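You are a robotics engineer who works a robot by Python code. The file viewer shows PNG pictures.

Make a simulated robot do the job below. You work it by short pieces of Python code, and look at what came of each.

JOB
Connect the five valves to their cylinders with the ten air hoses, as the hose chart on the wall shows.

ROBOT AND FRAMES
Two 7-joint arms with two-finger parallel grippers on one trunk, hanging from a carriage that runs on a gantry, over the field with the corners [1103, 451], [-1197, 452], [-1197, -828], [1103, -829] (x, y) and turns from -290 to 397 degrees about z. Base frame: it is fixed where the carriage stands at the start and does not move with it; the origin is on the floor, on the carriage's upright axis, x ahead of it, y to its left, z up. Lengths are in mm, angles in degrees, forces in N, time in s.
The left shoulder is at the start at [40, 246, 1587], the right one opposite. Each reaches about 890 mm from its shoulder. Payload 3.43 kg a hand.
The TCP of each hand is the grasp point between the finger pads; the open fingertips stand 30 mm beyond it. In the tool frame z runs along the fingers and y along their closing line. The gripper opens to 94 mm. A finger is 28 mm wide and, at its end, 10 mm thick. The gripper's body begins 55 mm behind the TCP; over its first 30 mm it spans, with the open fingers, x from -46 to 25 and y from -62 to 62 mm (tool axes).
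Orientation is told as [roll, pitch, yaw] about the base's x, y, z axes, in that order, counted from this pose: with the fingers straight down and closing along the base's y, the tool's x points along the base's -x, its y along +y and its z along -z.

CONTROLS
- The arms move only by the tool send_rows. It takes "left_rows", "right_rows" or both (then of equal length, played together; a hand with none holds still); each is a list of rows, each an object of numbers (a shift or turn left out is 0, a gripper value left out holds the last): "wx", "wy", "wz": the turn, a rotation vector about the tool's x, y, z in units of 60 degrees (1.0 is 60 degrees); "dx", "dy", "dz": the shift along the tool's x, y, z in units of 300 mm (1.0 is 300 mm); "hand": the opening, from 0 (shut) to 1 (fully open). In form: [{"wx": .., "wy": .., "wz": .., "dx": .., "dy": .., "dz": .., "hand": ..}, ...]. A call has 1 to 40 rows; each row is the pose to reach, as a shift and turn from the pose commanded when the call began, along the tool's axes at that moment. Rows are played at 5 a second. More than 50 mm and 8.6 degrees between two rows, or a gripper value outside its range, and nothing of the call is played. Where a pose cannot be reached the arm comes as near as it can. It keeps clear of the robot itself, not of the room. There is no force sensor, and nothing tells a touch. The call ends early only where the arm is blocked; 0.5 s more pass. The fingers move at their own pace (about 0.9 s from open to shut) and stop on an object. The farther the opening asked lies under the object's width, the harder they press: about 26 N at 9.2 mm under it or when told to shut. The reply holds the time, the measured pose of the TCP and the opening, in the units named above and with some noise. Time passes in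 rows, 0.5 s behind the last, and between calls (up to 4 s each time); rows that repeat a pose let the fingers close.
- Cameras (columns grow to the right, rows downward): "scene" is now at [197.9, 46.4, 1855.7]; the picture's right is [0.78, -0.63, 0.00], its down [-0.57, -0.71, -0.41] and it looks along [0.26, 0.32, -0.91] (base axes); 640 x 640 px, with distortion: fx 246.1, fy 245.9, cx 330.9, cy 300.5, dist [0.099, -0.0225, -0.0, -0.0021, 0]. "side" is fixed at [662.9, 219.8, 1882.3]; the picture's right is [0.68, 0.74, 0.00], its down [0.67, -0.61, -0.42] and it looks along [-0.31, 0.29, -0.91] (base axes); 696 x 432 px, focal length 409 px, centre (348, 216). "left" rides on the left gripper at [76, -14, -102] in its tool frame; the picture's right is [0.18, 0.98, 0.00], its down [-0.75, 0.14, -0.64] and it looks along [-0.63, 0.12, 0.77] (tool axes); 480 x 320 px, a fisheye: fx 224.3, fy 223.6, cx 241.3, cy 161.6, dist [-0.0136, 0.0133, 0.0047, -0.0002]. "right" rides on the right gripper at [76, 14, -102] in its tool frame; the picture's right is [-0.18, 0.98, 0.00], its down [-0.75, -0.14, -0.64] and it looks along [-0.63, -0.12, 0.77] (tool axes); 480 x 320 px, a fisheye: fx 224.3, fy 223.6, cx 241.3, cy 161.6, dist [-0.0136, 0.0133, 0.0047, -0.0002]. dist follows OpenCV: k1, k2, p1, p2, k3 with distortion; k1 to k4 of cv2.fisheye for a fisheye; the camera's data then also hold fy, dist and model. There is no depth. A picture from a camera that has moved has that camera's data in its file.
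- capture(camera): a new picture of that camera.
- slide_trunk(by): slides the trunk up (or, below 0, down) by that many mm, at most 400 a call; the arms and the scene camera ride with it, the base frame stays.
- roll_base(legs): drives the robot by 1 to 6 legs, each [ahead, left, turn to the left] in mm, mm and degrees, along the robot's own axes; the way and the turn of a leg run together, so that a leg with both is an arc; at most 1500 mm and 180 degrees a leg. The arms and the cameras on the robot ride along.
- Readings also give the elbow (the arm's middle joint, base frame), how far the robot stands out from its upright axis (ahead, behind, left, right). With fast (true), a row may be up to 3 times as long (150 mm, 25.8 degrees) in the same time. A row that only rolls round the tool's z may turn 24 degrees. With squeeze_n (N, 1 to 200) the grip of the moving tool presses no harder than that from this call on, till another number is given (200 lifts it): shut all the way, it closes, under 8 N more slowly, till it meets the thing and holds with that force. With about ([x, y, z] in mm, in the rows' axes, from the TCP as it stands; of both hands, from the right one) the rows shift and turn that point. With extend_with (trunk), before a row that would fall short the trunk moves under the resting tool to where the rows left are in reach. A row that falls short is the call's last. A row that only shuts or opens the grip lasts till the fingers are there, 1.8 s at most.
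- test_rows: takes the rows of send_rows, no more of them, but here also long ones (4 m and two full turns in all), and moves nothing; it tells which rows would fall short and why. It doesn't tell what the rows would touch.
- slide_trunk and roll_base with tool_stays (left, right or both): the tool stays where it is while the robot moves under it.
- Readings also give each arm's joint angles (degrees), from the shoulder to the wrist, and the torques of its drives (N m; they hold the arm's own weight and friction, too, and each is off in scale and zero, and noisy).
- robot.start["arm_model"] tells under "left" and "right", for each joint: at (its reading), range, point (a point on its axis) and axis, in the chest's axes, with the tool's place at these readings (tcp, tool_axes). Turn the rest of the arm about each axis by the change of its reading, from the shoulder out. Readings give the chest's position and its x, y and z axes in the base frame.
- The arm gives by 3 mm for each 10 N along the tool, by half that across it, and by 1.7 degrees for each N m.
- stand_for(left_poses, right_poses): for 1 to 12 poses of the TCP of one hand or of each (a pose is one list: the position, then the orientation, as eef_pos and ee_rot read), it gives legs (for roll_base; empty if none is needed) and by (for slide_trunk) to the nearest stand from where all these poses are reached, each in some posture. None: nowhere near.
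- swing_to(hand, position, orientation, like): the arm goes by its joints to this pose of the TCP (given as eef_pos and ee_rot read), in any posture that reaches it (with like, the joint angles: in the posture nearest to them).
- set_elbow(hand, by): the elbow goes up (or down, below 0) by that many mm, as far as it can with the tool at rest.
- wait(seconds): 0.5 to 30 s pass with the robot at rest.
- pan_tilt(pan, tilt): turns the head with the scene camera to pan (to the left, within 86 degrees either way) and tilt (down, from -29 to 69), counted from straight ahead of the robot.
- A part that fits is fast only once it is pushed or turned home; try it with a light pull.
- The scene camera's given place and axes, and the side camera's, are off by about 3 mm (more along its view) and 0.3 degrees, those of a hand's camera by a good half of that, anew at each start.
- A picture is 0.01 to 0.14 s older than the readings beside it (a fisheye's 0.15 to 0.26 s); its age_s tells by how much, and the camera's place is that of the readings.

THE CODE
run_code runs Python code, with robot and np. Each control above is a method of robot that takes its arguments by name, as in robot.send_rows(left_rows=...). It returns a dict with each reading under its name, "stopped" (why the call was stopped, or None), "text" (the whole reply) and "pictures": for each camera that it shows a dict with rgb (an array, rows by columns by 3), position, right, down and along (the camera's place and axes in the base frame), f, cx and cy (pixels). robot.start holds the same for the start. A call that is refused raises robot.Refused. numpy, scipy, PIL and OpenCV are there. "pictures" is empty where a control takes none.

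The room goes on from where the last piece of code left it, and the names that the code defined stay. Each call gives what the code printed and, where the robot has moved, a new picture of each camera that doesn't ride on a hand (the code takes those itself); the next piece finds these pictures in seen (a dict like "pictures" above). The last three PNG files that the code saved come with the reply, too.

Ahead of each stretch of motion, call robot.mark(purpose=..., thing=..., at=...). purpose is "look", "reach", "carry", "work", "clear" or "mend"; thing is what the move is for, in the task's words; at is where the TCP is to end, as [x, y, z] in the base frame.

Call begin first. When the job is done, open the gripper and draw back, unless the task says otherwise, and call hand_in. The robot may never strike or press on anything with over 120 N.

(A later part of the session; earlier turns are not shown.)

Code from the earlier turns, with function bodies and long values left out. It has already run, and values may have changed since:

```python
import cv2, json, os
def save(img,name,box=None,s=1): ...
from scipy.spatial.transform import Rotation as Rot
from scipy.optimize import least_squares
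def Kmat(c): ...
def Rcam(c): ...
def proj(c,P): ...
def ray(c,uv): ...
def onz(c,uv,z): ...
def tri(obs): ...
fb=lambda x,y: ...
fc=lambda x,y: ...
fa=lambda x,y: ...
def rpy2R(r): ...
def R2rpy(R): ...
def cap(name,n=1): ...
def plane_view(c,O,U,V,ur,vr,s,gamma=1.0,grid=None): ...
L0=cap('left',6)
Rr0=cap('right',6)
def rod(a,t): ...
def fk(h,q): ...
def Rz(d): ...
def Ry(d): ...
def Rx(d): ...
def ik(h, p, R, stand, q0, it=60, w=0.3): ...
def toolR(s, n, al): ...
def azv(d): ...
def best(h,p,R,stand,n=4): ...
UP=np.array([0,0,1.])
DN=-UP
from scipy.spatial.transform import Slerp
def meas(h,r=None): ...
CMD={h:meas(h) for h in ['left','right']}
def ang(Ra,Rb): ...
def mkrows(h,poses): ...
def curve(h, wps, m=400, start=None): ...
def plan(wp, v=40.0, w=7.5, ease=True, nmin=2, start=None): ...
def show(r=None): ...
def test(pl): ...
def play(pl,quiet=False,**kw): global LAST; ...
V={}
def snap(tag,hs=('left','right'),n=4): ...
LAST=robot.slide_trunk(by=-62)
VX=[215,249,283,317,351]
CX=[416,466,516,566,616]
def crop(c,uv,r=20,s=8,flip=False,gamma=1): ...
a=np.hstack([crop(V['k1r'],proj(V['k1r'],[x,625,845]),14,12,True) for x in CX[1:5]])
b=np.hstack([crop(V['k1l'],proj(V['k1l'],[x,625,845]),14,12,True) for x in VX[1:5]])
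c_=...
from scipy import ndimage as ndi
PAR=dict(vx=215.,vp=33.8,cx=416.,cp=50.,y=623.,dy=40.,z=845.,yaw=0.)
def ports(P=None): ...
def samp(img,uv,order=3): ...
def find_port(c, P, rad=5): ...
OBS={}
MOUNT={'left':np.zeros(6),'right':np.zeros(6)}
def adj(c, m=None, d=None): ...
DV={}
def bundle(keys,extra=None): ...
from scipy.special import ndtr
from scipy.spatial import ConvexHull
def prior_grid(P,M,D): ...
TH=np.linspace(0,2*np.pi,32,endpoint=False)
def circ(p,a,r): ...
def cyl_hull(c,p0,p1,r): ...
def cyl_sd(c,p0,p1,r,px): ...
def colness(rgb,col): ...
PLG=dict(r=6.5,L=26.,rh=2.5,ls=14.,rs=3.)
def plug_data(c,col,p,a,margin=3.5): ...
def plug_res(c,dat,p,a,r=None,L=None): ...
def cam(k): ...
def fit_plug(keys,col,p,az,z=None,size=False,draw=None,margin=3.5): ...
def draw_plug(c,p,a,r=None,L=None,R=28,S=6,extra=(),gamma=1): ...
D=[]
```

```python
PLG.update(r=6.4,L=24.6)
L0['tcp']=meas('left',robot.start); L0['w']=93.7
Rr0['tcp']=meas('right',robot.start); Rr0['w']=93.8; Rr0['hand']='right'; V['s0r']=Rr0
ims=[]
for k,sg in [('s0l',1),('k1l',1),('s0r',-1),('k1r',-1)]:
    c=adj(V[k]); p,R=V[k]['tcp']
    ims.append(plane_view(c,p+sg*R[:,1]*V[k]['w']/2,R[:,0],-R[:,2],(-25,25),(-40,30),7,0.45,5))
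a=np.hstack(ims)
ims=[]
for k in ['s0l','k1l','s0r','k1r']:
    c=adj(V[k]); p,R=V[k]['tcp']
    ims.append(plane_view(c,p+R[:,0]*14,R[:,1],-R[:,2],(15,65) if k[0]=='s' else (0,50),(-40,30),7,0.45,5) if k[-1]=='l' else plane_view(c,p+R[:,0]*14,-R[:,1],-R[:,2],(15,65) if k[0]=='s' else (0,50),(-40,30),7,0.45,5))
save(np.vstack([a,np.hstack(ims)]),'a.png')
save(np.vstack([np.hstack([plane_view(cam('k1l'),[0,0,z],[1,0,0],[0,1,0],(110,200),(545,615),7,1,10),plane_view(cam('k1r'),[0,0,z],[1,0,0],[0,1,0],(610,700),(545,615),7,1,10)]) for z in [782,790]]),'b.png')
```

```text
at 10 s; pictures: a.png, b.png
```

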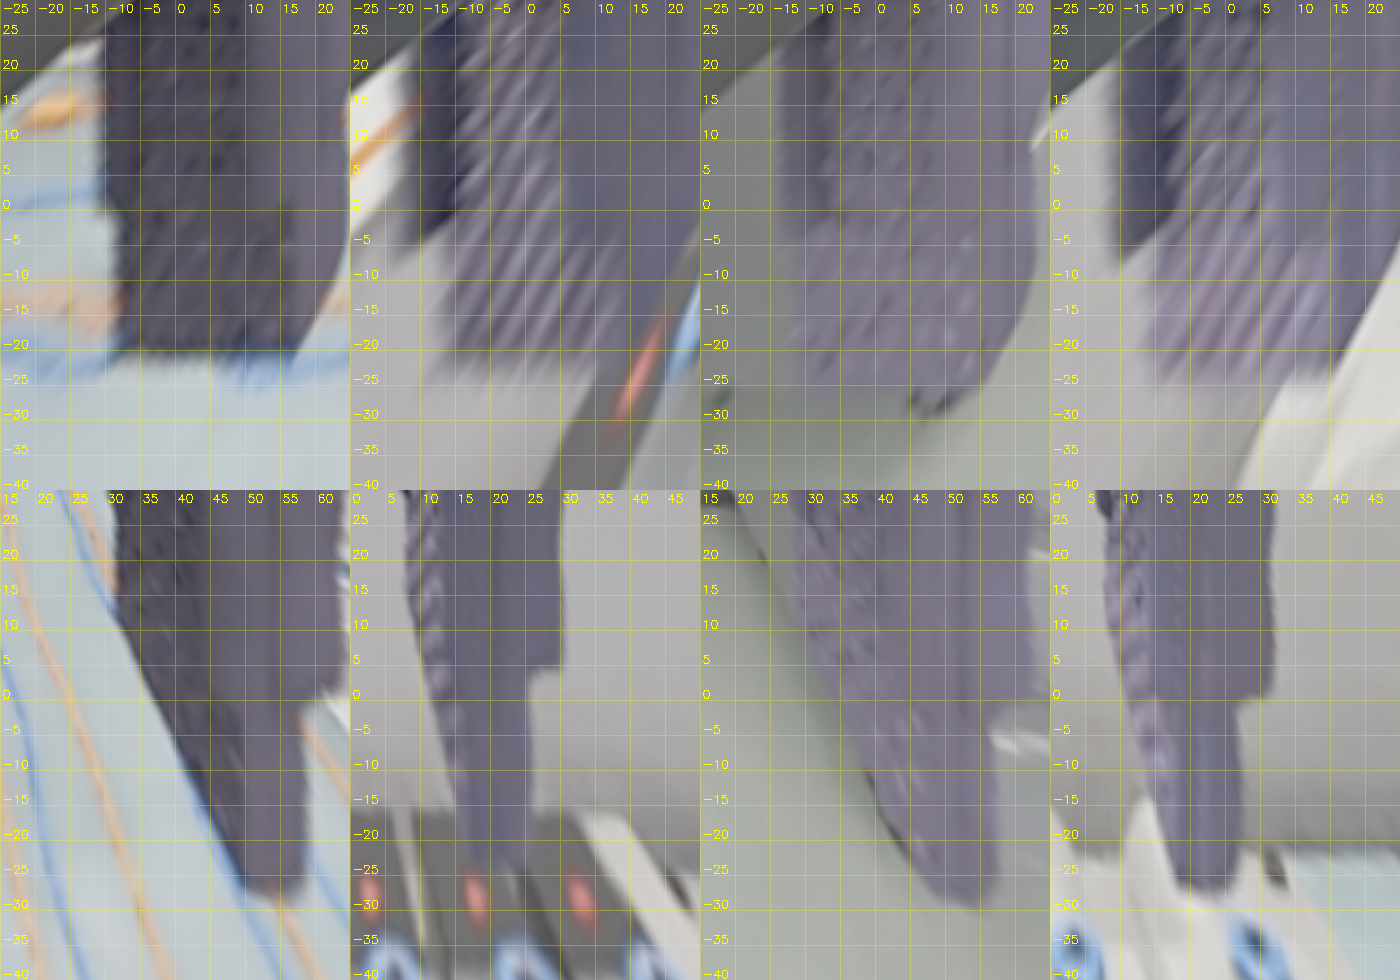

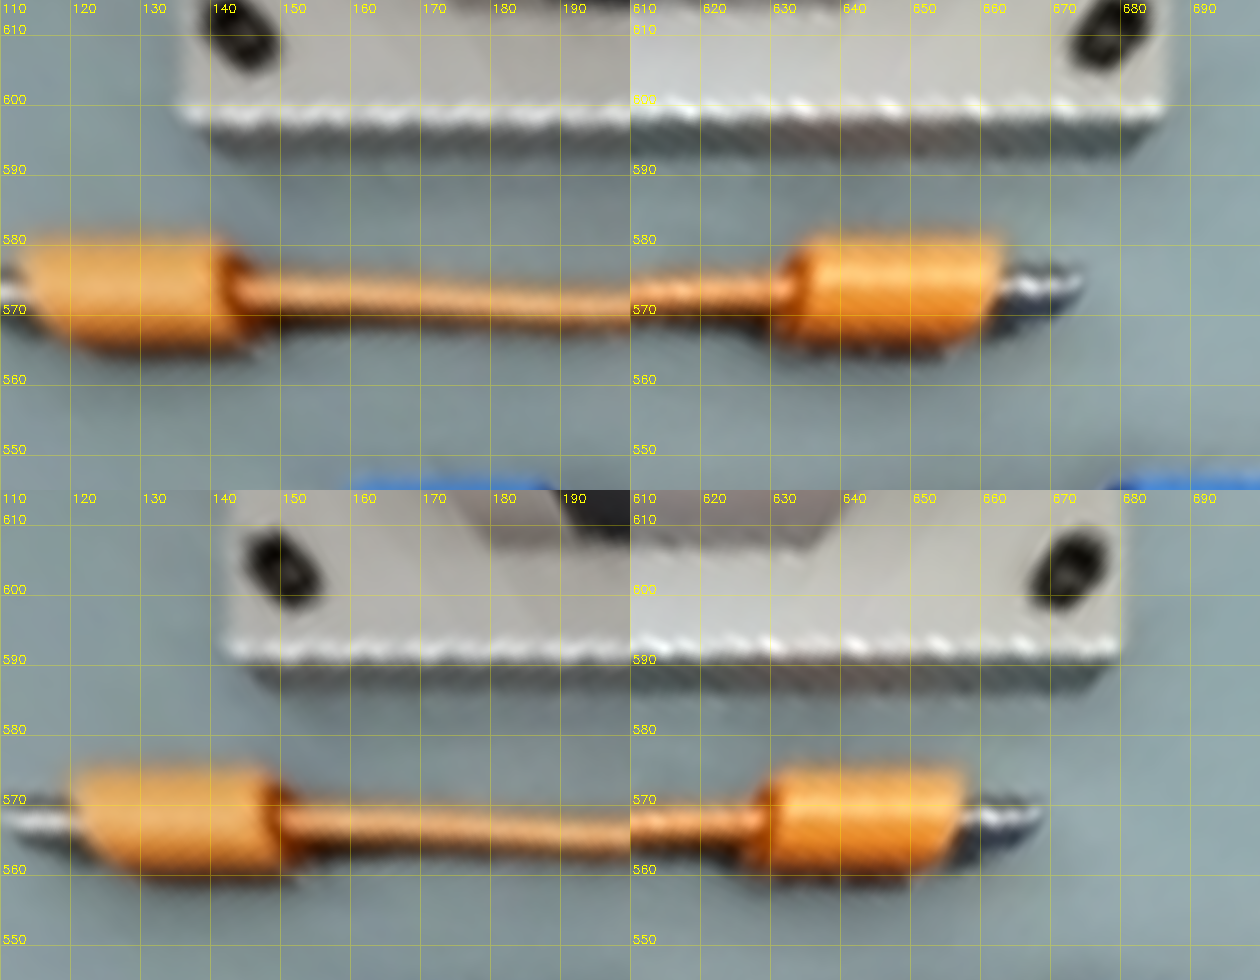

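```python
AL=35.; ZT=781.7; ZP=ZT+6.3
KC=np.array([-12.,0,28.5])      # lowest corner of the finger, tool axes
a_=np.radians(AL); S_T=np.array([np.sin(a_),0,np.cos(a_)]); N_T=np.array([np.cos(a_),0,-np.sin(a_)])
PC={h:KC+N_T*6.0+S_T*0.5 for h in CMD}   # wanted plug centre in tool axes
def pick_pose(h,p,az,up=0,g=24/94):
    R=toolR(azv(az),UP,AL); return (np.asarray(p,float)-R@PC[h]+UP*up,R,g)
HO={}
sdm=lambda x,y:np.array([x-3,y+6.3,ZP])
wp={'left':[pick_pose('left',[137,437.5,ZP],180,30,26/94)],'right':[pick_pose('right',[642,438,ZP],0,30,26/94)]}
for h in wp:
    p0,Q0=CMD[h]; p1,Q1,g=wp[h][0]
    Qm=Slerp([0,1],Rot.from_matrix([Q0,Q1]))(0.72).as_matrix()
    wp[h].insert(0,(p0+(p1-p0)*[0.75,0.75,0.5],Qm,g))
pl=plan(wp); r=test(pl); print(r.keys())
def stand_now(): 
    a=np.array(LAST['chest axes']); c=LAST['chest position']; return (c[0],c[1],np.degrees(np.arctan2(a[0][1],a[0][0])),c[2])
def sim(pl,every=3):
    st=stand_now()
    for h in pl:
        q=np.array(LAST[h+'_joint angles'])
        for i,(p,R,g) in enumerate(pl[h]):
            q,e,mg,pts=ik(h,p,R,st,q,10,0.15)
            if i%every==0 or i==len(pl[h])-1: print(h,i,'tcp',p.round(),'q',q.round(),'e %.1f m %.0f'%(e,mg),'elbow',pts[3].round(),'w5',pts[4].round(),'w6',pts[5].round())
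sim(pl)
```

```text
19 rows: every row is in reach
dict_keys(['stopped', 'text', 'every row is in reach', 'pictures'])
left 0 tcp [296. 546. 952.] q [-31.  14. -36. 109.  36. -40.   2.] e 0.0 m 35 elbow [ 112.  164. 1227.] w5 [ 290.  364. 1131.] w6 [ 294.  440. 1110.]
left 3 tcp [271. 527. 950.] q [-26.  20. -42. 111.  45. -57. -13.] e 0.0 m 33 elbow [  78.  195. 1223.] w5 [ 281.  375. 1138.] w6 [ 284.  452. 1124.]
left 6 tcp [244. 506. 939.] q [-14.  27. -56. 108.  62. -73. -30.] e 0.0 m 22 elbow [  47.  255. 1217.] w5 [ 283.  385. 1125.] w6 [ 283.  463. 1120.]
left 9 tcp [218. 486. 921.] q [  2.  34. -77. 102.  60. -90. -27.] e 0.0 m 24 elbow [  17.  334. 1227.] w5 [ 264.  395. 1099.] w6 [ 289.  469. 1096.]
left 12 tcp [192. 467. 897.] q [  7.  33. -83.  94.  44. -99. -25.] e 0.0 m 16 elbow [  21.  355. 1227.] w5 [ 253.  404. 1070.] w6 [ 298.  466. 1055.]
left 15 tcp [168. 448. 865.] q [   8.   28.  -86.   82.   31. -103.  -28.] e 0.0 m 12 elbow [  46.  362. 1216.] w5 [ 254.  404. 1027.] w6 [307. 452. 995.]
left 18 tcp [154. 438. 838.] q [   8.   23.  -88.   70.   22. -103.  -29.] e 0.0 m 12 elbow [  74.  363. 1206.] w5 [257. 400. 992.] w6 [310. 438. 947.]
right 0 tcp [542. 540. 951.] q [ 11.  34. -93. 105.  57. -60.  38.] e 0.0 m 27 elbow [ 836.  351. 1233.] w5 [ 579.  368. 1112.] w6 [ 538.  434. 1108.]
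right 3 tcp [557. 522. 949.] q [ 10.  36. -87. 109.  43. -72.  30.] e 0.0 m 35 elbow [ 848.  346. 1239.] w5 [ 589.  387. 1128.] w6 [ 539.  447. 1122.]
right 6 tcp [573. 503. 938.] q [  6.  35. -78. 108.  28. -83.  20.] e 0.0 m 32 elbow [ 842.  333. 1233.] w5 [ 588.  407. 1128.] w6 [ 531.  460. 1118.]
right 9 tcp [588. 484. 920.] q [  5.  31. -75. 102.  18. -93.   9.] e 0.0 m 22 elbow [ 822.  330. 1222.] w5 [ 576.  421. 1110.] w6 [ 515.  467. 1094.]
right 12 tcp [603. 465. 896.] q [   6.   26.  -76.   92.    9. -101.    1.] e 0.0 m 14 elbow [ 795.  338. 1211.] w5 [ 560.  429. 1079.] w6 [ 495.  465. 1053.]
right 15 tcp [616. 448. 864.] q [   8.   20.  -79.   77.    1. -105.   -6.] e 0.0 m 10 elbow [ 757.  348. 1200.] w5 [ 542.  429. 1033.] w6 [478. 452. 994.]
right 18 tcp [625. 438. 838.] q [   9.   14.  -82.   63.   -5. -105.  -10.] e 0.0 m 10 elbow [ 722.  356. 1194.] w5 [529. 425. 996.] w6 [469. 438. 947.]
at 10 s; pictures: scene, side
```

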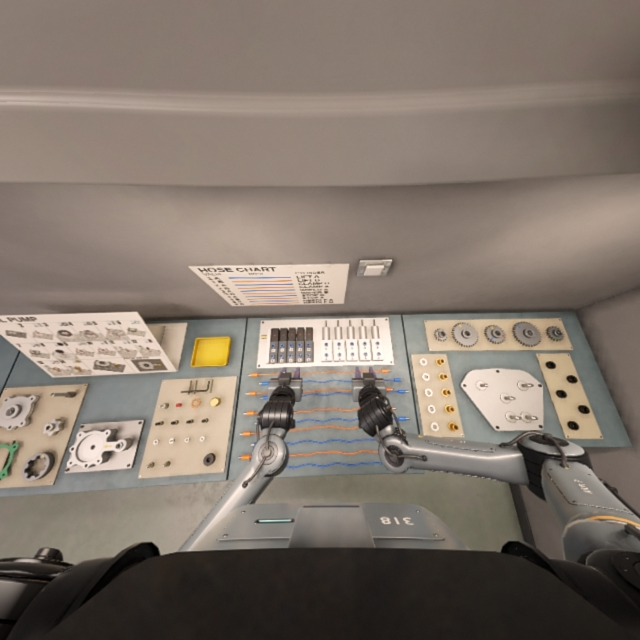

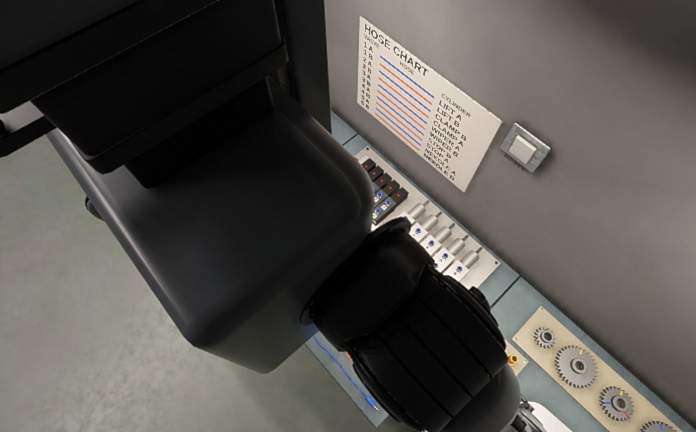

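```python
robot.mark(purpose='reach',thing='orange hose for valve 3 B and WIPER B',at=[625,438,808])
play(pl)
snap('p1')
D=[]
print(fit_plug(['p1l'],'o',[137,437.5,ZP],180,z=ZP,size=True,draw=D))
print(fit_plug(['p1r'],'o',[642,438,ZP],0,z=ZP,size=True,draw=D))
save(np.vstack([V['p1l']['rgb'],V['p1r']['rgb']]),'a.png',None,2.2)
save(np.hstack(D),'b.png')
```

```text
left pos [153.7 438.8 838.3] meas-cmd [-0.26  1.3   0.12] rot [0.  0.2 0. ] w 27.1 q [  10.   20.  -95.   65.   47. -104.  -49.]
right pos [626.4 436.  838.8] meas-cmd [ 1.36 -2.    0.62] rot [0.17 0.2  0.25] w 26.6 q [   8.    9.  -68.   55.  -51. -106.   28.]
t 15.8 chest [423.9, 266.1, 1525.4] stopped None
(array([136.7 , 438.6 , 788.  , 180.25,   6.56,  25.09]), np.float64(0.1005666223002314))
(array([642.42, 437.78, 788.  ,  -0.34,   6.31,  25.28]), np.float64(0.08123041223821309))
at 16 s; pictures: scene, side, a.png, b.png
```

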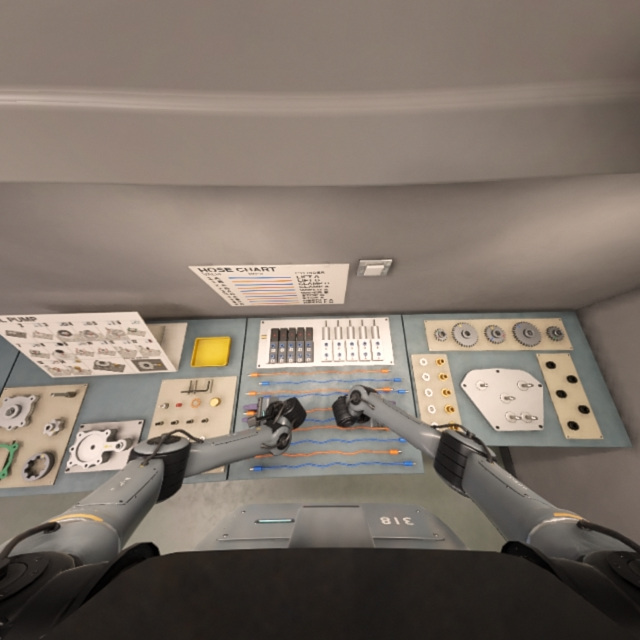

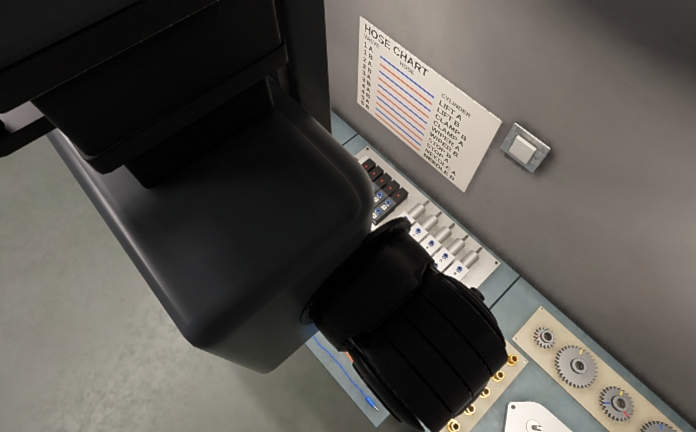

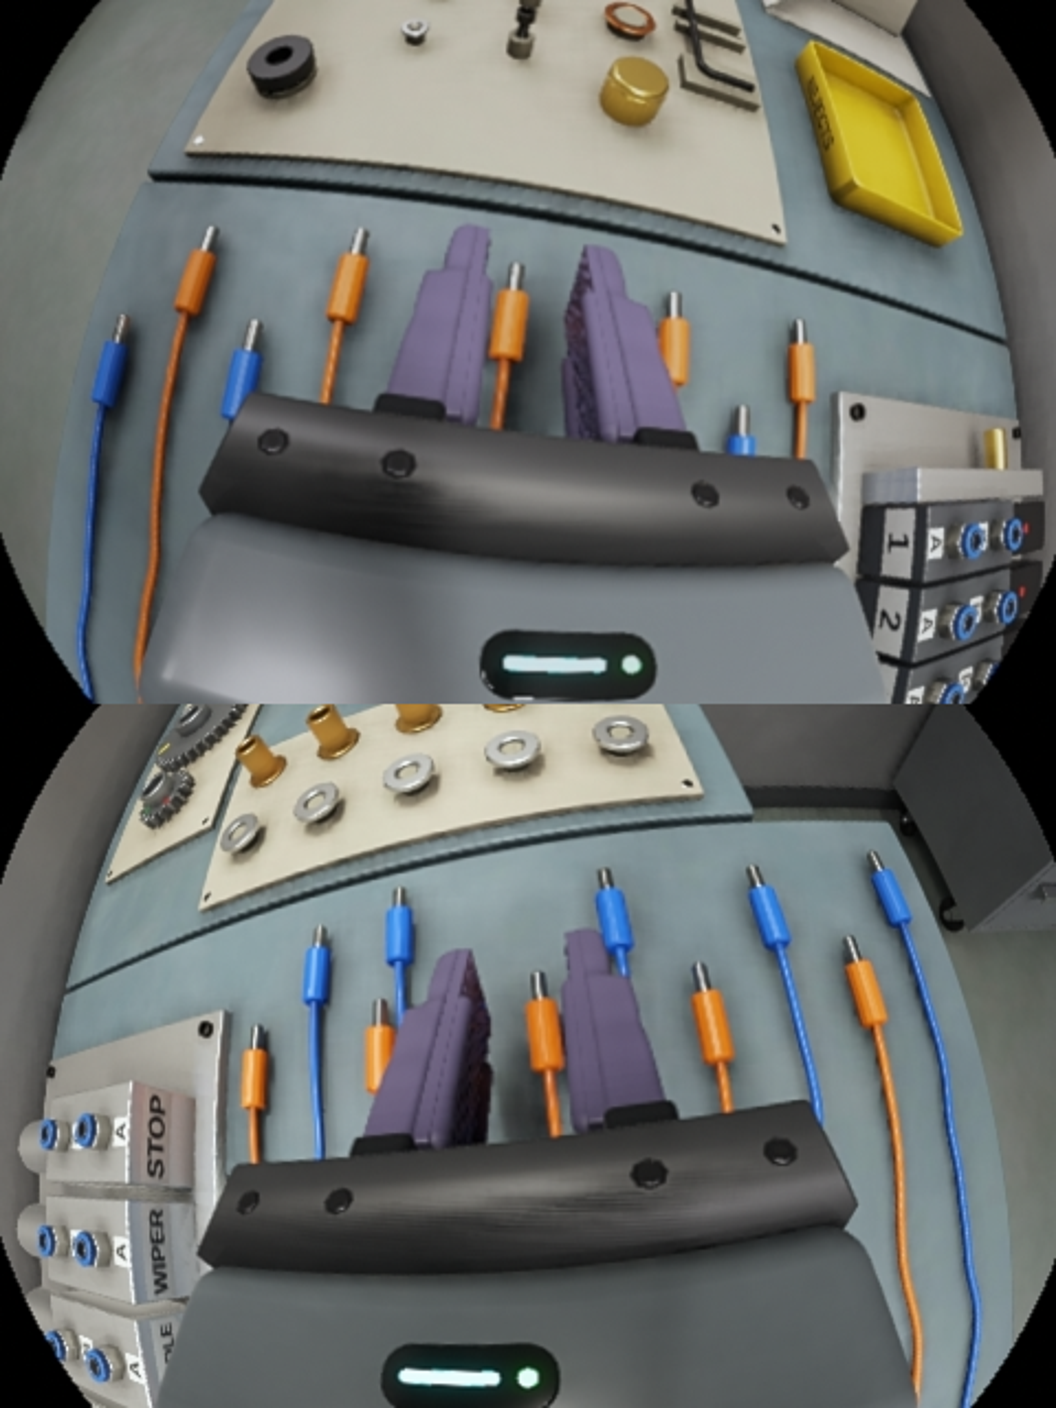

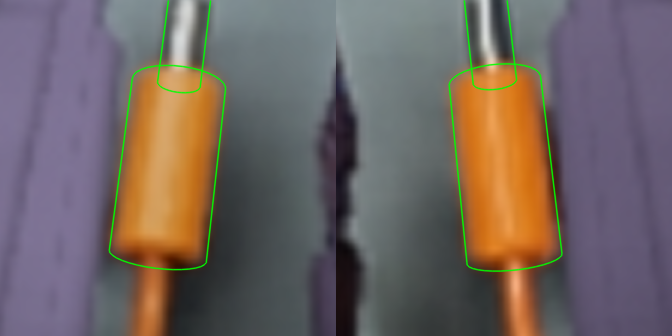

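```python
def add_obs(k,rad=4,skip=(),verbose=True):
    OBS[k]={}; txt=[]; c=cam(k)
    for n,P in ports().items():
        if n in skip: continue
        f=find_port(c,P,rad)
        if f and f[1]>30 and f[2]>35 and np.linalg.norm(f[3]-P)<rad-0.3: OBS[k][n]=f[0]; txt.append('%s %.1f %.1f (%d)'%(n,*(f[3]-P)[:2],f[1]))
    if verbose: print(k,txt)
add_obs('p1l'); add_obs('p1r')
def blob(c,uv,r=6.5):
    g=c['rgb'].astype(float).mean(-1); uv=np.array(uv,float)
    ys,xs=np.mgrid[0:g.shape[0],0:g.shape[1]]
    # dark round screw head on a smooth ground
    k=np.hypot(xs-uv[0],ys-uv[1])<r+5; X=xs[k]-uv[0]; Y=ys[k]-uv[1]; v=g[k]
    def res(x):
        e=np.hypot((X-x[0])/x[2],(Y-x[1]+x[4]*(X-x[0]))/x[3]); m=ndtr((1-e)*x[2]/0.7)
        return (x[5]+x[6]*X+x[7]*Y)*(1-m)+x[8]*m-v
    s=least_squares(res,[0,0,r,r*0.85,0,v.max()*0.8,0,0,v.min()],loss='soft_l1',f_scale=5)
    return uv+s.x[:2],s.x[2:4]
SCR={}
for k,pts in [('p1l',[(273,441),(399,464),(706,494),(798,497)]),('p1r',[(248,1202-704),(339,1201-704),(649,1174-704),(780,1151-704)])]:
    SCR[k]=[]
    for q in pts:
        u,sz=blob(V[k],(q[0]/2.2-0.27,q[1]/2.2-0.27)); SCR[k].append(u); print(k,u,sz)
def tool_cam(c,m=None):
    p,R=c['tcp']; a=adj(c,m); o=dict(a); o['position']=R.T@(a['position']-p)
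    for n in ['right','down','along']: o[n]=R.T@a[n]
    return o
for k in V: t=tool_cam(V[k],np.zeros(6)); print(k,t['position'],t['along']*1000,t['right']*1000)
for k in SCR:
    t=tool_cam(V[k],np.zeros(6)); d=ray(t,np.array(SCR[k])); print(k,t['position']+d*((25-t['position'][0])/d[:,0])[:,None])
```

```text
p1l ['v1A 1.2 2.3 (91)', 'v1B 1.5 1.8 (95)', 'v2A 1.3 2.3 (95)', 'v2B 1.5 2.0 (84)']
p1r ['c3A 0.2 1.7 (93)', 'c3B 0.0 3.0 (46)', 'c4A 0.4 1.5 (109)', 'c4B 0.7 1.5 (94)', 'c5A 0.6 0.6 (106)', 'c5B 0.6 0.5 (93)']
p1l [123.72 200.57] [7.54 6.  ]
p1l [180.62 210.45] [7.96 6.51]
p1l [320.06 224.31] [6.36 5.55]
p1l [362.19 225.44] [5.19 4.7 ]
p1r [112.52 225.99] [4.97 4.7 ]
p1r [153.56 225.45] [6.17 5.52]
p1r [294.62 213.09] [8.2  6.54]
p1r [354.19 203.06] [7.69 6.19]
k0l [  75.    -14.82 -102.1 ] [-631.14  119.71  766.38] [184.04 982.92  -1.98]
k0r [  75.03   15.03 -103.16] [-631.39 -119.35  766.23] [-184.91  982.76    0.71]
k1l [  74.29  -14.74 -101.87] [-630.84  119.2   766.7 ] [184.63 982.81  -0.88]
k1r [  75.8    13.82 -102.23] [-633.13 -117.25  765.12] [-182.69  983.17   -0.51]
s0l [  76.8  -13.2 -102.2] [-631.12  118.98  766.5 ] [185.15 982.71  -0.09]
s0r [  76.3   14.3 -103. ] [-631.03 -119.28  766.53] [-184.44  982.84    1.11]
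p1l [  77.15  -13.5  -102.94] [-630.23  118.07  767.38] [183.56 983.01  -0.49]
p1r [  76.63   12.46 -102.22] [-631.68 -118.51  766.12] [-186.31  982.49   -1.63]
p1l [[ 25.   -38.92 -65.09]
 [ 25.   -21.28 -65.01]
 [ 25.    21.67 -65.  ]
 [ 25.    39.29 -64.96]]
p1r [[ 25.   -43.69 -64.8 ]
 [ 25.   -25.74 -65.  ]
 [ 25.    17.88 -65.39]
 [ 25.    35.74 -65.56]]
at 16 s; pictures: none, as the robot has not moved
```

```python
for h in 'lr': print(V['k1'+h]['position']-V['k0'+h]['position'], V['k1'+h]['tcp'][0]-V['k0'+h]['tcp'][0],(V['k1'+h]['along']-V['k0'+h]['along'])*1000)
def nomcam(h):
    sg=-1 if h=='left' else 1
    al=np.array([-0.6312,-sg*0.1190,0.7664]); ri=np.array([-sg*0.1848,0.9828,0]); 
    return dict(position=np.array([76,sg*14,-102.3]),right=ri,along=al,down=np.cross(al,ri),hand=h,f=224.3,fy=223.6,cx=241.3,cy=161.6,model='fisheye',dist=V['k0l']['dist'])
def tcp_from_cam(c):
    n=nomcam(c['hand']); R=Rcam(c).T@Rcam(n); return np.asarray(c['position'])-R@n['position'],R
for k in V:
    p,R=tcp_from_cam(V[k]); print(k,p-V[k]['tcp'][0], (p-V[k]['cmd'][0]) if 'cmd' in V[k] else '')
PLG.update(r=6.3,L=24.7)
# plug centres as tie points
TIE={}
def tie(name,col,p,az,keys):
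    TIE[name]=[np.array(p,float),{}]
    for k in keys:
        x,e=fit_plug([k],col,p,az,z=ZP); TIE[name][1][k]=proj(cam(k),x[:3]); print(name,k,x[:4],round(e,2))
tie('o1L','o',[136.5,568.6,ZP],180,['k0l','k1l','p1l','s0l'])
tie('o1R','o',[642.5,568.6,ZP],0,['k0r','k1r','p1r','s0r'])
tie('b1R','b',[687,536,ZP],0,['k1r','p1r','s0r'])
tie('o3L','o',[136.7,438.6,ZP],180,['p1l'])
tie('o3R','o',[642.4,437.8,ZP],0,['p1r','s0r'])
tie('o4R','o',[638,376,ZP],0,['p1r','s0r'])
tie('b4R','b',[683,341,ZP],0,['p1r','s0r'])
tie('b2R','b',[697,495,ZP],0,['p1r','s0r'])
OBS['s0r']={}
SG=np.array([25.,-65,21.6,39.3])
def bundle2(keys,sv=0.5):
    global ZP,SG
    pk=list(PAR); tk=list(TIE); n=len(keys)
    def unpack(x):
        P=dict(zip(pk,x[:8])); M={'left':x[8:14],'right':x[14:20]}; D={k:x[20+6*i:26+6*i] for i,k in enumerate(keys)}
        o=20+6*n; sg=x[o:o+4]; zp=x[o+4]; T={k:np.r_[x[o+5+2*i:o+7+2*i],zp] for i,k in enumerate(tk)}
        return P,M,D,sg,zp,T
    def res(x):
        P,M,D,sg,zp,T=unpack(x); pp=ports(P); out=[]
        for k in keys:
            c=adj(V[k],M[V[k]['hand']],D[k]); ns=list(OBS[k])
            if ns: out.append((proj(c,np.array([pp[n] for n in ns]))-np.array([OBS[k][n] for n in ns])).ravel()/0.25)
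            for t in tk:
                if k in TIE[t][1]: out.append((proj(c,T[t])-TIE[t][1][k])/0.35)
            out.append(D[k]/[sv,sv,sv,.08,.08,.08])
        S=np.array([[sg[0],y,sg[1]] for y in (-sg[3],-sg[2],sg[2],sg[3])])
        for k in SCR:
            h=V[k]['hand']; out.append((proj(adj(nomcam(h),M[h]),S)-np.array(SCR[k])).ravel()/0.5)
        for h in M: out.append(M[h]/[1.8,1.8,1.8,.2,.2,.2])
        out.append(prior_grid(P,M,D)); out.append([(sg[0]-25)/2])
        return np.concatenate(out)
    x0=np.r_[[PAR[k] for k in pk],MOUNT['left'],MOUNT['right'],np.concatenate([DV.get(k,np.zeros(6)) for k in keys]),SG,ZP,np.concatenate([TIE[t][0][:2] for t in tk])]
    s=least_squares(res,x0,loss='soft_l1',f_scale=2.0)
    P,M,D,SG,ZP,T=unpack(s.x); PAR.update(P); MOUNT.update(M); DV.update(D)
    for t in tk: TIE[t][0]=T[t]
    sd_=np.sqrt(np.diag(np.linalg.inv(s.jac.T@s.jac)))
    print({k:round(float(v),2) for k,v in P.items()},'sd',sd_[:8]); print('mount',M,'sd',sd_[8:20]); print('screws',SG,'ZP',ZP,sd_[24+6*n])
    for h in M: print(h,adj(nomcam(h))['position'])
    pp=ports()
    for k in keys:
        e=np.array([proj(cam(k),pp[n])-OBS[k][n] for n in OBS[k]]+[proj(cam(k),T[t])-TIE[t][1][k] for t in tk if k in TIE[t][1]]); print(k,D[k],'rms',np.sqrt((e**2).mean()).round(2),len(e))
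    return T
print(bundle2(list(OBS)))
```

```text
[ -0.3  -0.6 -61. ] [ -0.2  -1.3 -61.2] [ 0.8  0.1 -0.3]
[  0.2   0.5 -62.2] [ -0.8   0.6 -61. ] [-0.4  0.6  1.9]
k0l [0.72 0.91 0.41] [ 19.42 417.61   0.51]
k0r [-0.96  0.33  1.28] [260.64 651.43   0.08]
k1l [0.72 1.6  0.57] [0.72 1.6  0.57]
k1r [-0.01  0.32  0.32] [-0.01  0.32  0.32]
s0l [-0.82  0.81 -0.11] 
s0r [-0.33  0.24  0.69] 
p1l [-0.3   0.41  1.36] [-0.57  1.71  1.48]
p1r [0.36 1.48 0.44] [ 1.72 -0.52  1.07]
o1L k0l [136.27 568.6  788.   179.96] 0.12
o1L k1l [136.29 568.51 788.   180.37] 0.11
o1L p1l [136.84 570.6  788.   178.7 ] 0.11
o1L s0l [136.62 568.6  788.   179.36] 0.12
o1R k0r [642.75 568.61 788.     1.48] 0.1
o1R k1r [642.51 568.59 788.     0.63] 0.1
o1R p1r [643.31 569.2  788.     0.92] 0.12
o1R s0r [642.99 568.78 788.     4.95] 0.18
b1R k1r [686.2  535.85 788.     0.62] 0.07
b1R p1r [686.71 536.17 788.     0.46] 0.11
b1R s0r [687.34 534.34 788.     1.26] 0.08
o3L p1l [136.68 438.6  788.   180.2 ] 0.11
o3R p1r [642.51 437.79 788.    -0.38] 0.09
o3R s0r [642.88 434.85 788.     0.33] 0.08
o4R p1r [636.87 375.91 788.     0.22] 0.11
o4R s0r [637.14 373.   788.     0.59] 0.08
b4R p1r [679.61 340.38 788.    -0.28] 0.1
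b4R s0r [679.86 337.67 788.     0.98] 0.06
b2R p1r [696.85 494.73 788.     1.53] 0.08
b2R s0r [697.64 492.67 788.     0.9 ] 0.07
{'vx': 212.18, 'vp': 34.01, 'cx': 416.31, 'cp': 50.0, 'y': 627.55, 'dy': 39.99, 'z': 843.2, 'yaw': 0.02} sd [0.29 0.02 0.28 0.02 0.47 0.02 0.54 0.06]
mount {'left': array([ 0.62,  0.23, -0.75, -0.22,  0.01, -0.02]), 'right': array([ 1.94,  0.18,  0.9 , -0.05, -0.12, -0.14])} sd [0.28 0.4  0.53 0.09 0.07 0.06 0.32 0.4  0.53 0.09 0.07 0.05]
screws [ 25.41 -66.31  20.92  38.09] ZP 786.4436115638115 0.9584725639875683
left [  76.42  -13.45 -103.02]
right [  74.94   15.78 -101.73]
k0l [-0.44 -0.76  0.54 -0.01 -0.01 -0.02] rms 0.08 21
k1l [-0.07 -0.06  0.11  0.04 -0.07 -0.  ] rms 0.12 21
k0r [ 0.03  0.88 -0.22  0.06 -0.05 -0.01] rms 0.1 21
k1r [ 0.02 -0.04 -0.71 -0.03  0.04 -0.07] rms 0.11 21
s0l [ 0.12  0.34  0.25  0.12 -0.01  0.01] rms 0.22 14
p1l [ 0.06 -0.23 -0.06 -0.   -0.02  0.03] rms 0.12 6
p1r [ 0.22 -0.25 -0.1  -0.05 -0.07  0.01] rms 0.11 12
s0r [ 0.02  0.19  0.13  0.05 -0.02  0.01] rms 0.15 6
{'o1L': array([136.01, 569.91, 786.44]), 'o1R': array([643.74, 569.8 , 786.44]), 'b1R': array([687.68, 536.8 , 786.44]), 'o3L': array([135.65, 437.65, 786.44]), 'o3R': array([643.13, 437.57, 786.44]), 'o4R': array([637.5 , 375.25, 786.44]), 'b4R': array([680.63, 339.43, 786.44]), 'b2R': array([697.93, 495.06, 786.44])}
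at 16 s; pictures: none, as the robot has not moved
```

```python
def true_tcp(k):
    c=cam(k); n=adj(nomcam(c['hand'])); R=Rcam(c).T@Rcam(n); return np.asarray(c['position'])-R@n['position'],R
def off(k):
    p,R=true_tcp(k); pm,Rm=V[k]['tcp']; pc,Rc=V[k]['cmd']
    w=0.6; return w*p+(1-w)*pm-pc, (Rot.from_matrix(R@Rc.T).as_rotvec()+Rot.from_matrix(Rm@Rc.T).as_rotvec())/2
def corr(pose,o):
    p,R,g=pose; return (p-o[0],Rot.from_rotvec(-o[1]).as_matrix()@R,g)
def tq(h,r=None): return np.array((r or LAST)[h+'_joint torques'])
def jac(h,pt,r=None):
    r=r or LAST; st=stand_now(); C=Rz(st[2]); o=np.array([st[0],st[1],st[3]])
    P,R,pts,axs=fk(h,r[h+'_joint angles']); pts=pts@C.T+o; axs=axs@C.T
    return np.cross(axs,pt-pts)/1000
def force(h,r0,pt,r=None):
    # force of the room on the hand, from the change of the drive torques
    J=jac(h,pt,r); d=tq(h,r)-tq(h,r0); w=1/np.array([0.9,0.9,0.5,0.5,0.12,0.12,0.08])
    return -np.linalg.lstsq(J*w[:,None],d*w,rcond=None)[0],d
O={h:off('p1'+h[0]) for h in CMD}; print(O)
PL={'left':np.array([135.7,437.7,ZP]),'right':np.array([643.1,437.6,ZP])}; AZ={'left':180,'right':0}
r0=LAST
pl=plan({h:[corr(pick_pose(h,PL[h],AZ[h],0,26/94),O[h])] for h in CMD},v=12)
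play(pl)
for h in CMD: print(h,force(h,r0,PL[h]))
snap('p2')
for h in CMD:
    k='p2'+h[0]; print(k,off(k)); x,e=fit_plug([k],'o',PL[h],AZ[h],z=ZP,size=True); print(x,e)
save(np.hstack([crop(V[k],(240,140),70,5,gamma=0.7) for k in ['p2l','p2r']]),'a.png')
```

```text
{'left': (array([-0.39,  1.4 ,  0.89]), array([-0.,  0., -0.])), 'right': (array([ 1.8 , -1.32,  0.85]), array([0., 0., 0.]))}
left pos [152.1 437.8 808.5] meas-cmd [-0.95  1.5   2.77] rot [-0.09  0.64  0.17] w 27.1 q [  6.  15. -88.  54.  43. -96. -48.]
right pos [624.9 438.8 808. ] meas-cmd [ 0.56 -0.12  2.23] rot [ 0.1  -0.61  0.  ] w 26.5 q [ 12.   3. -77.  41. -45. -96.  26.]
t 17.1 chest [423.7, 266.1, 1526.2] stopped None
left (array([-0.34, -0.06, 23.52]), array([-2.61, -3.09, -1.35, -1.16, -0.74,  2.77,  0.02]))
right (array([ 1.48, -3.99, 18.88]), array([ 1.13, -2.5 ,  0.22, -0.73,  0.58,  2.77,  0.  ]))
p2l (array([-0.05,  1.33,  3.58]), array([-0.  ,  0.01,  0.  ]))
[137.26 437.18 786.44 180.25   6.36  24.95] 0.09621281770969352
p2r (array([ 0.06, -0.66,  2.76]), array([ 0.  , -0.01,  0.  ]))
[641.47 436.96 786.44  -0.1    6.13  25.02] 0.07437781652639196
at 17 s; pictures: scene, side, a.png
```

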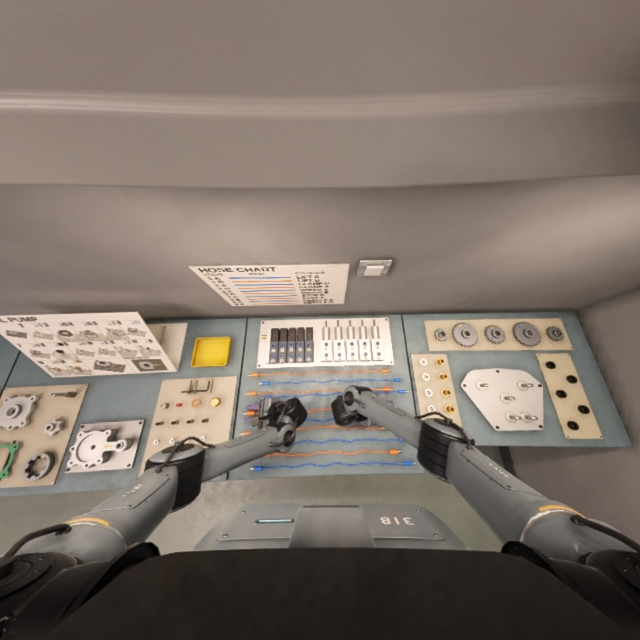

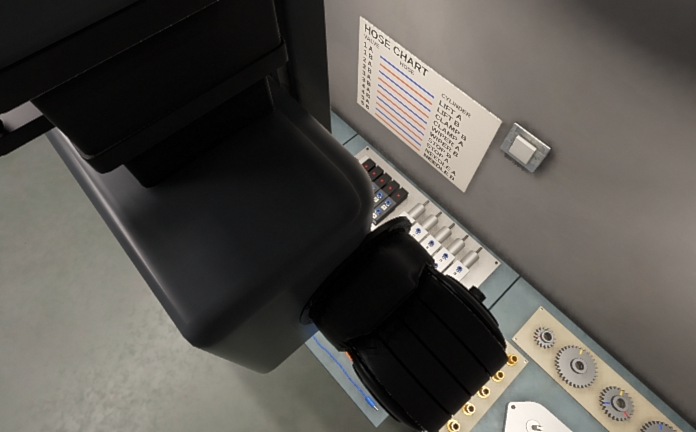

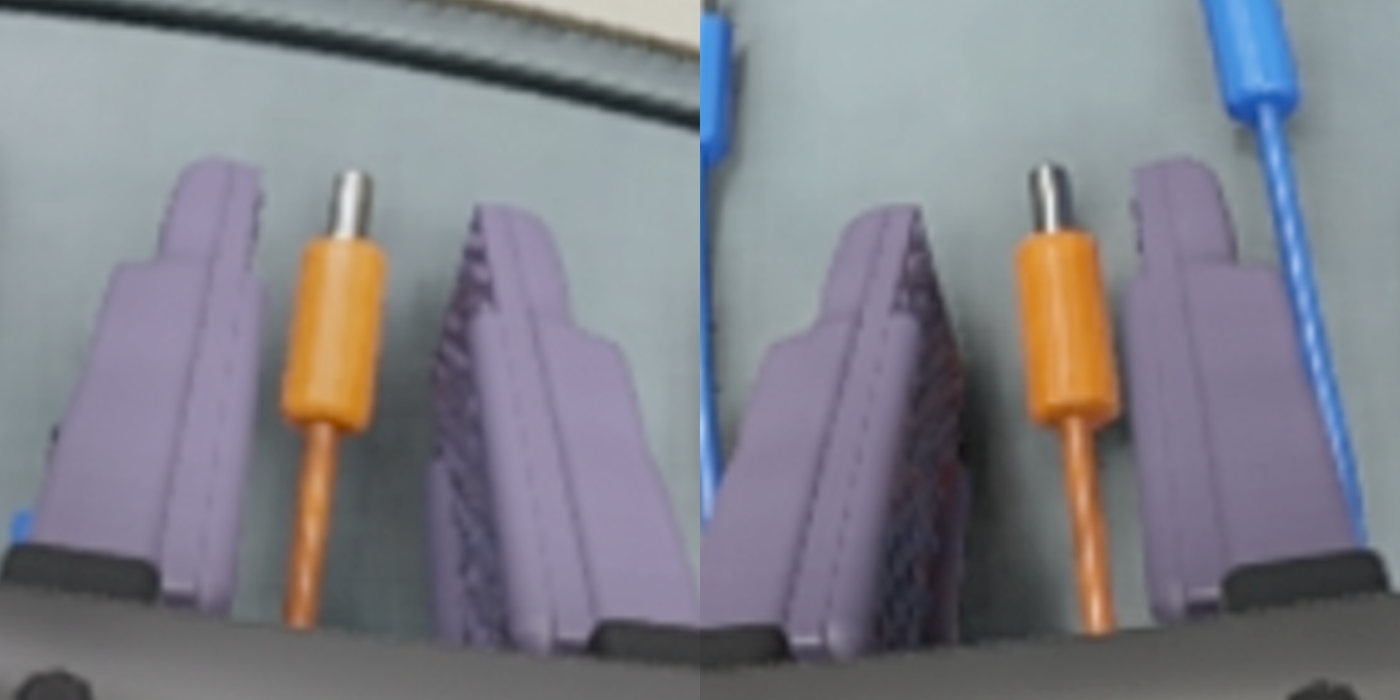

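```python
robot.mark(purpose='reach',thing='plugs of the orange hose',at=[625,438,809])
pl={h:[(CMD[h][0]+[0,dy,2.9],CMD[h][1],g) for g in (26/94,0)] for h,dy in [('left',-0.2),('right',-1.2)]}
play(pl)
for h in CMD: print(h,force(h,r0,PL[h]))
snap('p3')
for h in CMD:
    k='p3'+h[0]; print(k,off(k)); x,e=fit_plug([k],'o',PL[h],AZ[h],z=ZP,size=True); print(x,e)
save(np.hstack([crop(V[k],(240,140),70,5,gamma=0.7) for k in ['p3l','p3r']]),'a.png')
```

```text
left pos [153.5 438.7 808.5] meas-cmd [ 0.45  2.6  -0.13] rot [-0.03 -0.16  0.39] w 10.5 q [  6.  16. -88.  55.  43. -96. -49.]
right pos [624.7 436.5 809.6] meas-cmd [ 0.36 -1.22  0.93] rot [ 0.1  -0.11  0.1 ] w 10.7 q [ 12.   4. -76.  43. -46. -97.  26.]
t 18.7 chest [423.8, 266.3, 1525.4] stopped None
left (array([0.77, 2.08, 6.2 ]), array([-2.15, -1.27, -1.  , -1.26, -0.22,  0.3 , -0.01]))
right (array([-0.21,  0.07, -0.91]), array([ 0.77, -1.1 , -0.28, -0.78, -0.07, -0.15, -0.02]))
p3l (array([0.25, 1.76, 1.  ]), array([ 0.  , -0.  ,  0.01]))
[134.92 440.92 786.44 188.18   3.93  25.71] 0.176489281625532
p3r (array([ 0.8 , -0.64,  0.57]), array([ 0., -0.,  0.]))
[643.8  442.19 786.44 -13.21   4.25  28.85] 0.18302989095194439
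at 19 s; pictures: scene, side, a.png
```

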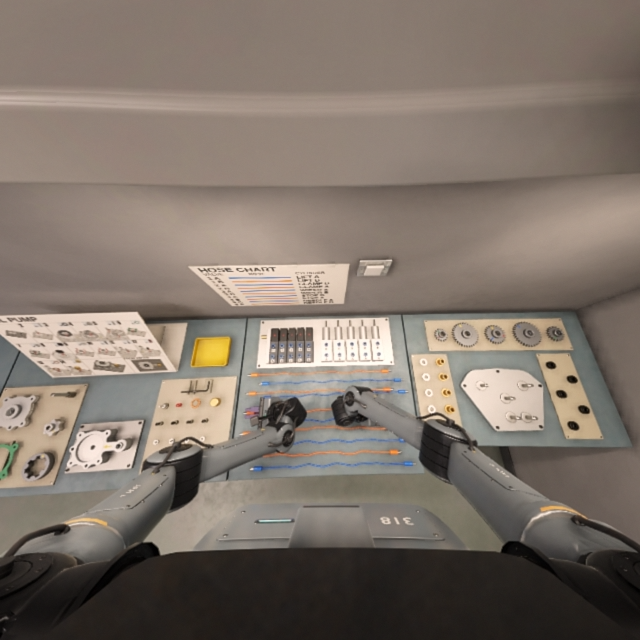

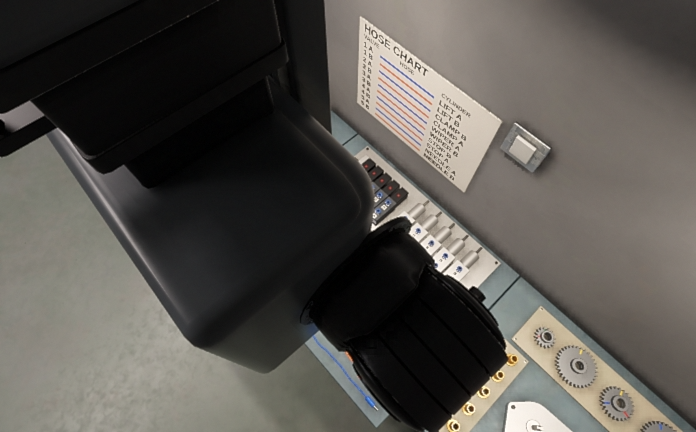

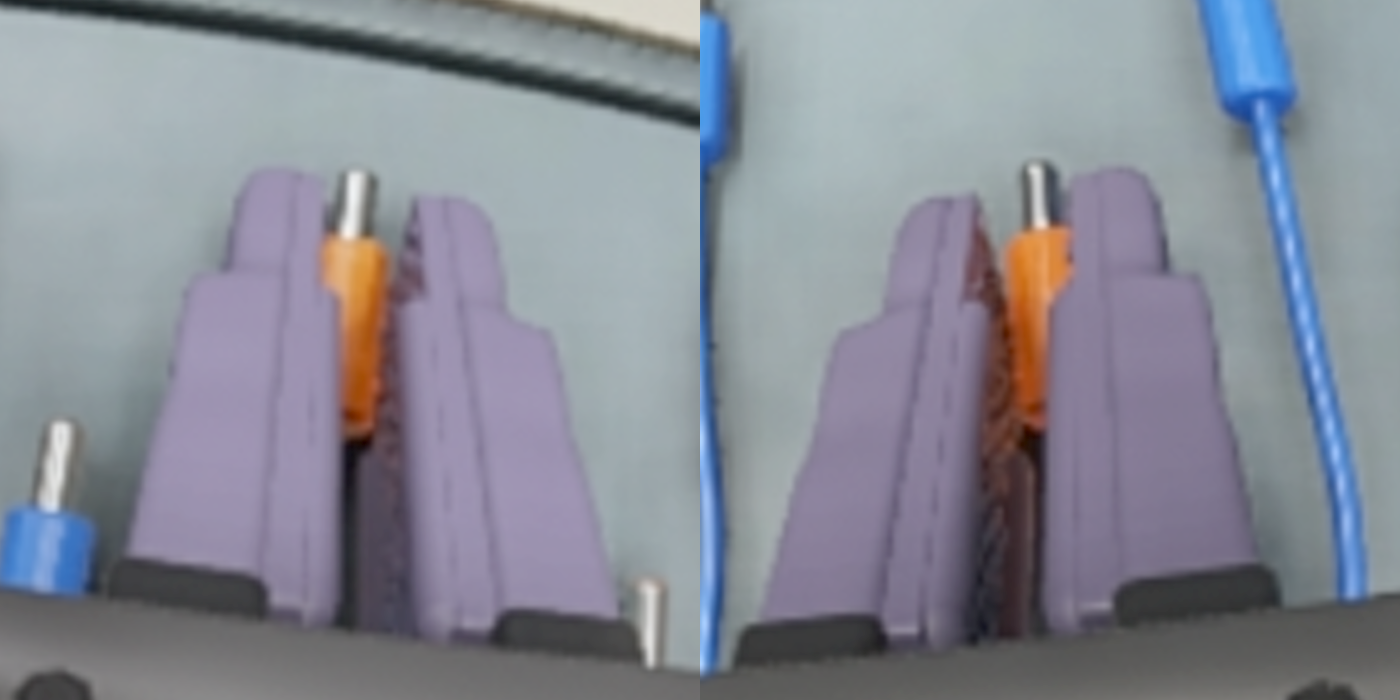

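```python
KC=np.array([-14.,0,30]); PC={h:KC+N_T*5.9+S_T*0.5 for h in CMD}
RI={h:toolR(DN,azv(270),AL) for h in CMD}
RP={'left':toolR(azv(180),UP,AL),'right':toolR(azv(0),UP,AL)}
def Rmid(h,f,Ra=None,Rb=None):
    return Slerp([0,1],Rot.from_matrix([RP[h] if Ra is None else Ra,RI[h] if Rb is None else Rb]))(f).as_matrix()
def at(h,p,R,g=0): return (np.asarray(p,float)-R@PC[h],R,g)
wp={'left':[at('left',[142,440,815],Rmid('left',0.05)),at('left',[200,520,950],Rmid('left',0.5))],
    'right':[at('right',[637,440,815],Rmid('right',0.05)),at('right',[610,520,950],Rmid('right',0.5))]}
pl=plan(wp,v=25,w=6); r=test(pl); assert 'every row' in r['text']
robot.mark(purpose='carry',thing='orange hose to valve 3 B and WIPER B',at=[566,650,885])
play(pl)
snap('c1')
sc_=cap('scene',3)
save(np.vstack([V['c1l']['rgb'],V['c1r']['rgb']]),'a.png',None,2.2)
save(sc_['rgb'],'b.png',(220,290,440,490),5)
```

```text
13 rows: right hand would fall short: row 5, 6, 7, 8 (row 5: the arm would meet the robot's body; short by 22.0 mm and 6.0 degrees; another posture of the arm reaches the last pose; with extend_with the robot looks for a place from which the rows are in reach)
Traceback (most recent call last):
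  File "code19", line 10, in <module>
    pl=plan(wp,v=25,w=6); r=test(pl); assert 'every row' in r['text']
                                             ^^^^^^^^^^^^^^^^^^^^^^^^
AssertionError
at 19 s; pictures: scene, side
```

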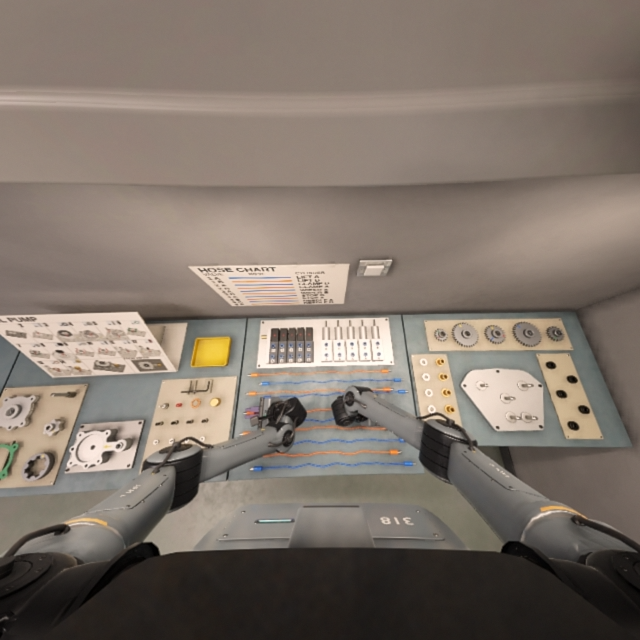

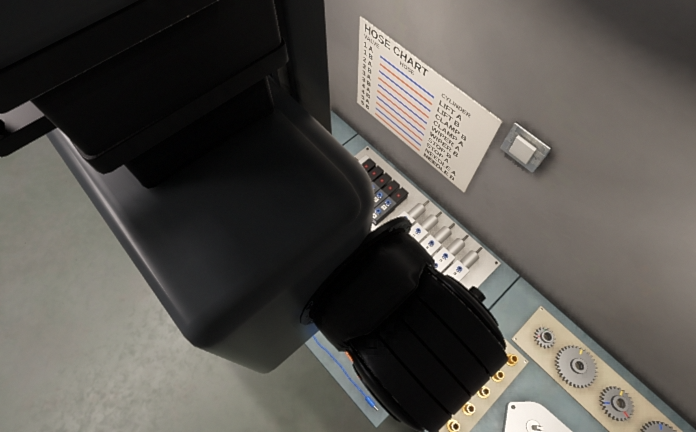

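```python
sim(pl,2)
test({'right':pl['right']}); test({'left':pl['left']})
def Rcar(h,pit,yaw,az0=None):
    # pit: 0 lying .. 90 stem down; yaw: 0 .. 90 towards the lean to the front
    sg=1 if h=='left' else -1
    return Rz(sg*yaw)@Ry(-sg*pit)@RP[h]
print(ang(Rcar('left',90,90),RI['left']),ang(Rcar('right',90,90),RI['right']))
for pit,yaw in [(50,20),(55,35),(60,45)]:
    wp={'left':[at('left',[140,440,815],Rcar('left',8,0)),at('left',[195,520,950],Rcar('left',pit,yaw))],
    'right':[at('right',[639,440,815],Rcar('right',8,0)),at('right',[610,520,950],Rcar('right',pit,yaw))]}
    pl=plan(wp,v=25,w=6); r=test(pl)
```

```text
left 0 tcp [154. 437. 814.] q [  7.  17. -89.  58.  44. -97. -48.] e 0.0 m 18 elbow [ 109.  353. 1195.] w5 [270. 379. 961.] w6 [308. 437. 926.]
left 2 tcp [161. 443. 854.] q [  10.   25.  -93.   74.   47. -103.  -43.] e 0.0 m 12 elbow [  66.  370. 1209.] w5 [ 261.  387. 1003.] w6 [305. 446. 977.]
left 4 tcp [170. 454. 893.] q [  12.   32.  -92.   89.   46. -106.  -33.] e 0.0 m 9 elbow [  30.  379. 1227.] w5 [ 252.  400. 1050.] w6 [ 301.  458. 1031.]
left 6 tcp [180. 467. 927.] q [  12.   37.  -88.  100.   44. -106.  -24.] e 0.0 m 9 elbow [   4.  377. 1241.] w5 [ 243.  411. 1091.] w6 [ 294.  469. 1078.]
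left 8 tcp [189. 483. 952.] q [  10.   40.  -83.  108.   43. -103.  -17.] e 0.0 m 12 elbow [ -14.  368. 1250.] w5 [ 236.  418. 1123.] w6 [ 285.  478. 1116.]
left 10 tcp [199. 501. 971.] q [  6.  42. -77. 113.  44. -98. -13.] e 0.0 m 17 elbow [ -23.  354. 1255.] w5 [ 231.  422. 1146.] w6 [ 276.  486. 1144.]
left 12 tcp [204. 510. 977.] q [  3.  42. -72. 115.  43. -95. -11.] e 0.0 m 20 elbow [ -25.  343. 1254.] w5 [ 229.  424. 1154.] w6 [ 271.  490. 1153.]
right 0 tcp [624. 438. 814.] q [ 11.   5. -74.  46. -47. -99.  27.] e 0.0 m 16 elbow [ 672.  375. 1194.] w5 [519. 473. 974.] w6 [469. 439. 925.]
right 2 tcp [620. 442. 854.] q [   5.   13.  -63.   67.  -49. -107.   29.] e 0.0 m 8 elbow [ 720.  341. 1191.] w5 [ 539.  471. 1015.] w6 [475. 445. 977.]
right 4 tcp [615. 451. 893.] q [  -0.   19.  -57.   84.  -42. -110.   27.] e 0.0 m 5 elbow [ 756.  312. 1196.] w5 [ 557.  466. 1062.] w6 [ 486.  454. 1032.]
right 6 tcp [612. 464. 926.] q [  -3.   23.  -54.   96.  -36. -109.   26.] e 0.0 m 6 elbow [ 781.  297. 1204.] w5 [ 573.  464. 1103.] w6 [ 499.  464. 1079.]
right 8 tcp [609. 481. 952.] q [  -5.   27.  -51.  105.  -30. -105.   27.] e 0.0 m 10 elbow [ 800.  289. 1211.] w5 [ 589.  464. 1136.] w6 [ 514.  474. 1117.]
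right 10 tcp [607. 500. 970.] q [  -6.   29.  -49.  111.  -26. -101.   29.] e 0.0 m 14 elbow [ 816.  285. 1218.] w5 [ 605.  467. 1159.] w6 [ 530.  485. 1144.]
right 12 tcp [606. 510. 977.] q [ -6.  31. -48. 113. -23. -98.  31.] e 0.0 m 17 elbow [ 823.  284. 1222.] w5 [ 613.  468. 1167.] w6 [ 539.  490. 1153.]
13 rows: right hand would fall short: row 5, 6, 7, 8 (row 5: the arm would meet the robot's body; short by 22.0 mm and 6.0 degrees; another posture of the arm reaches the last pose; with extend_with the robot looks for a place from which the rows are in reach)
13 rows: every row is in reach
1.2297218378335975e-14 1.9229968844473526e-14
12 rows: every row is in reach
14 rows: every row is in reach
16 rows: every row is in reach
at 19 s; pictures: scene, side
```

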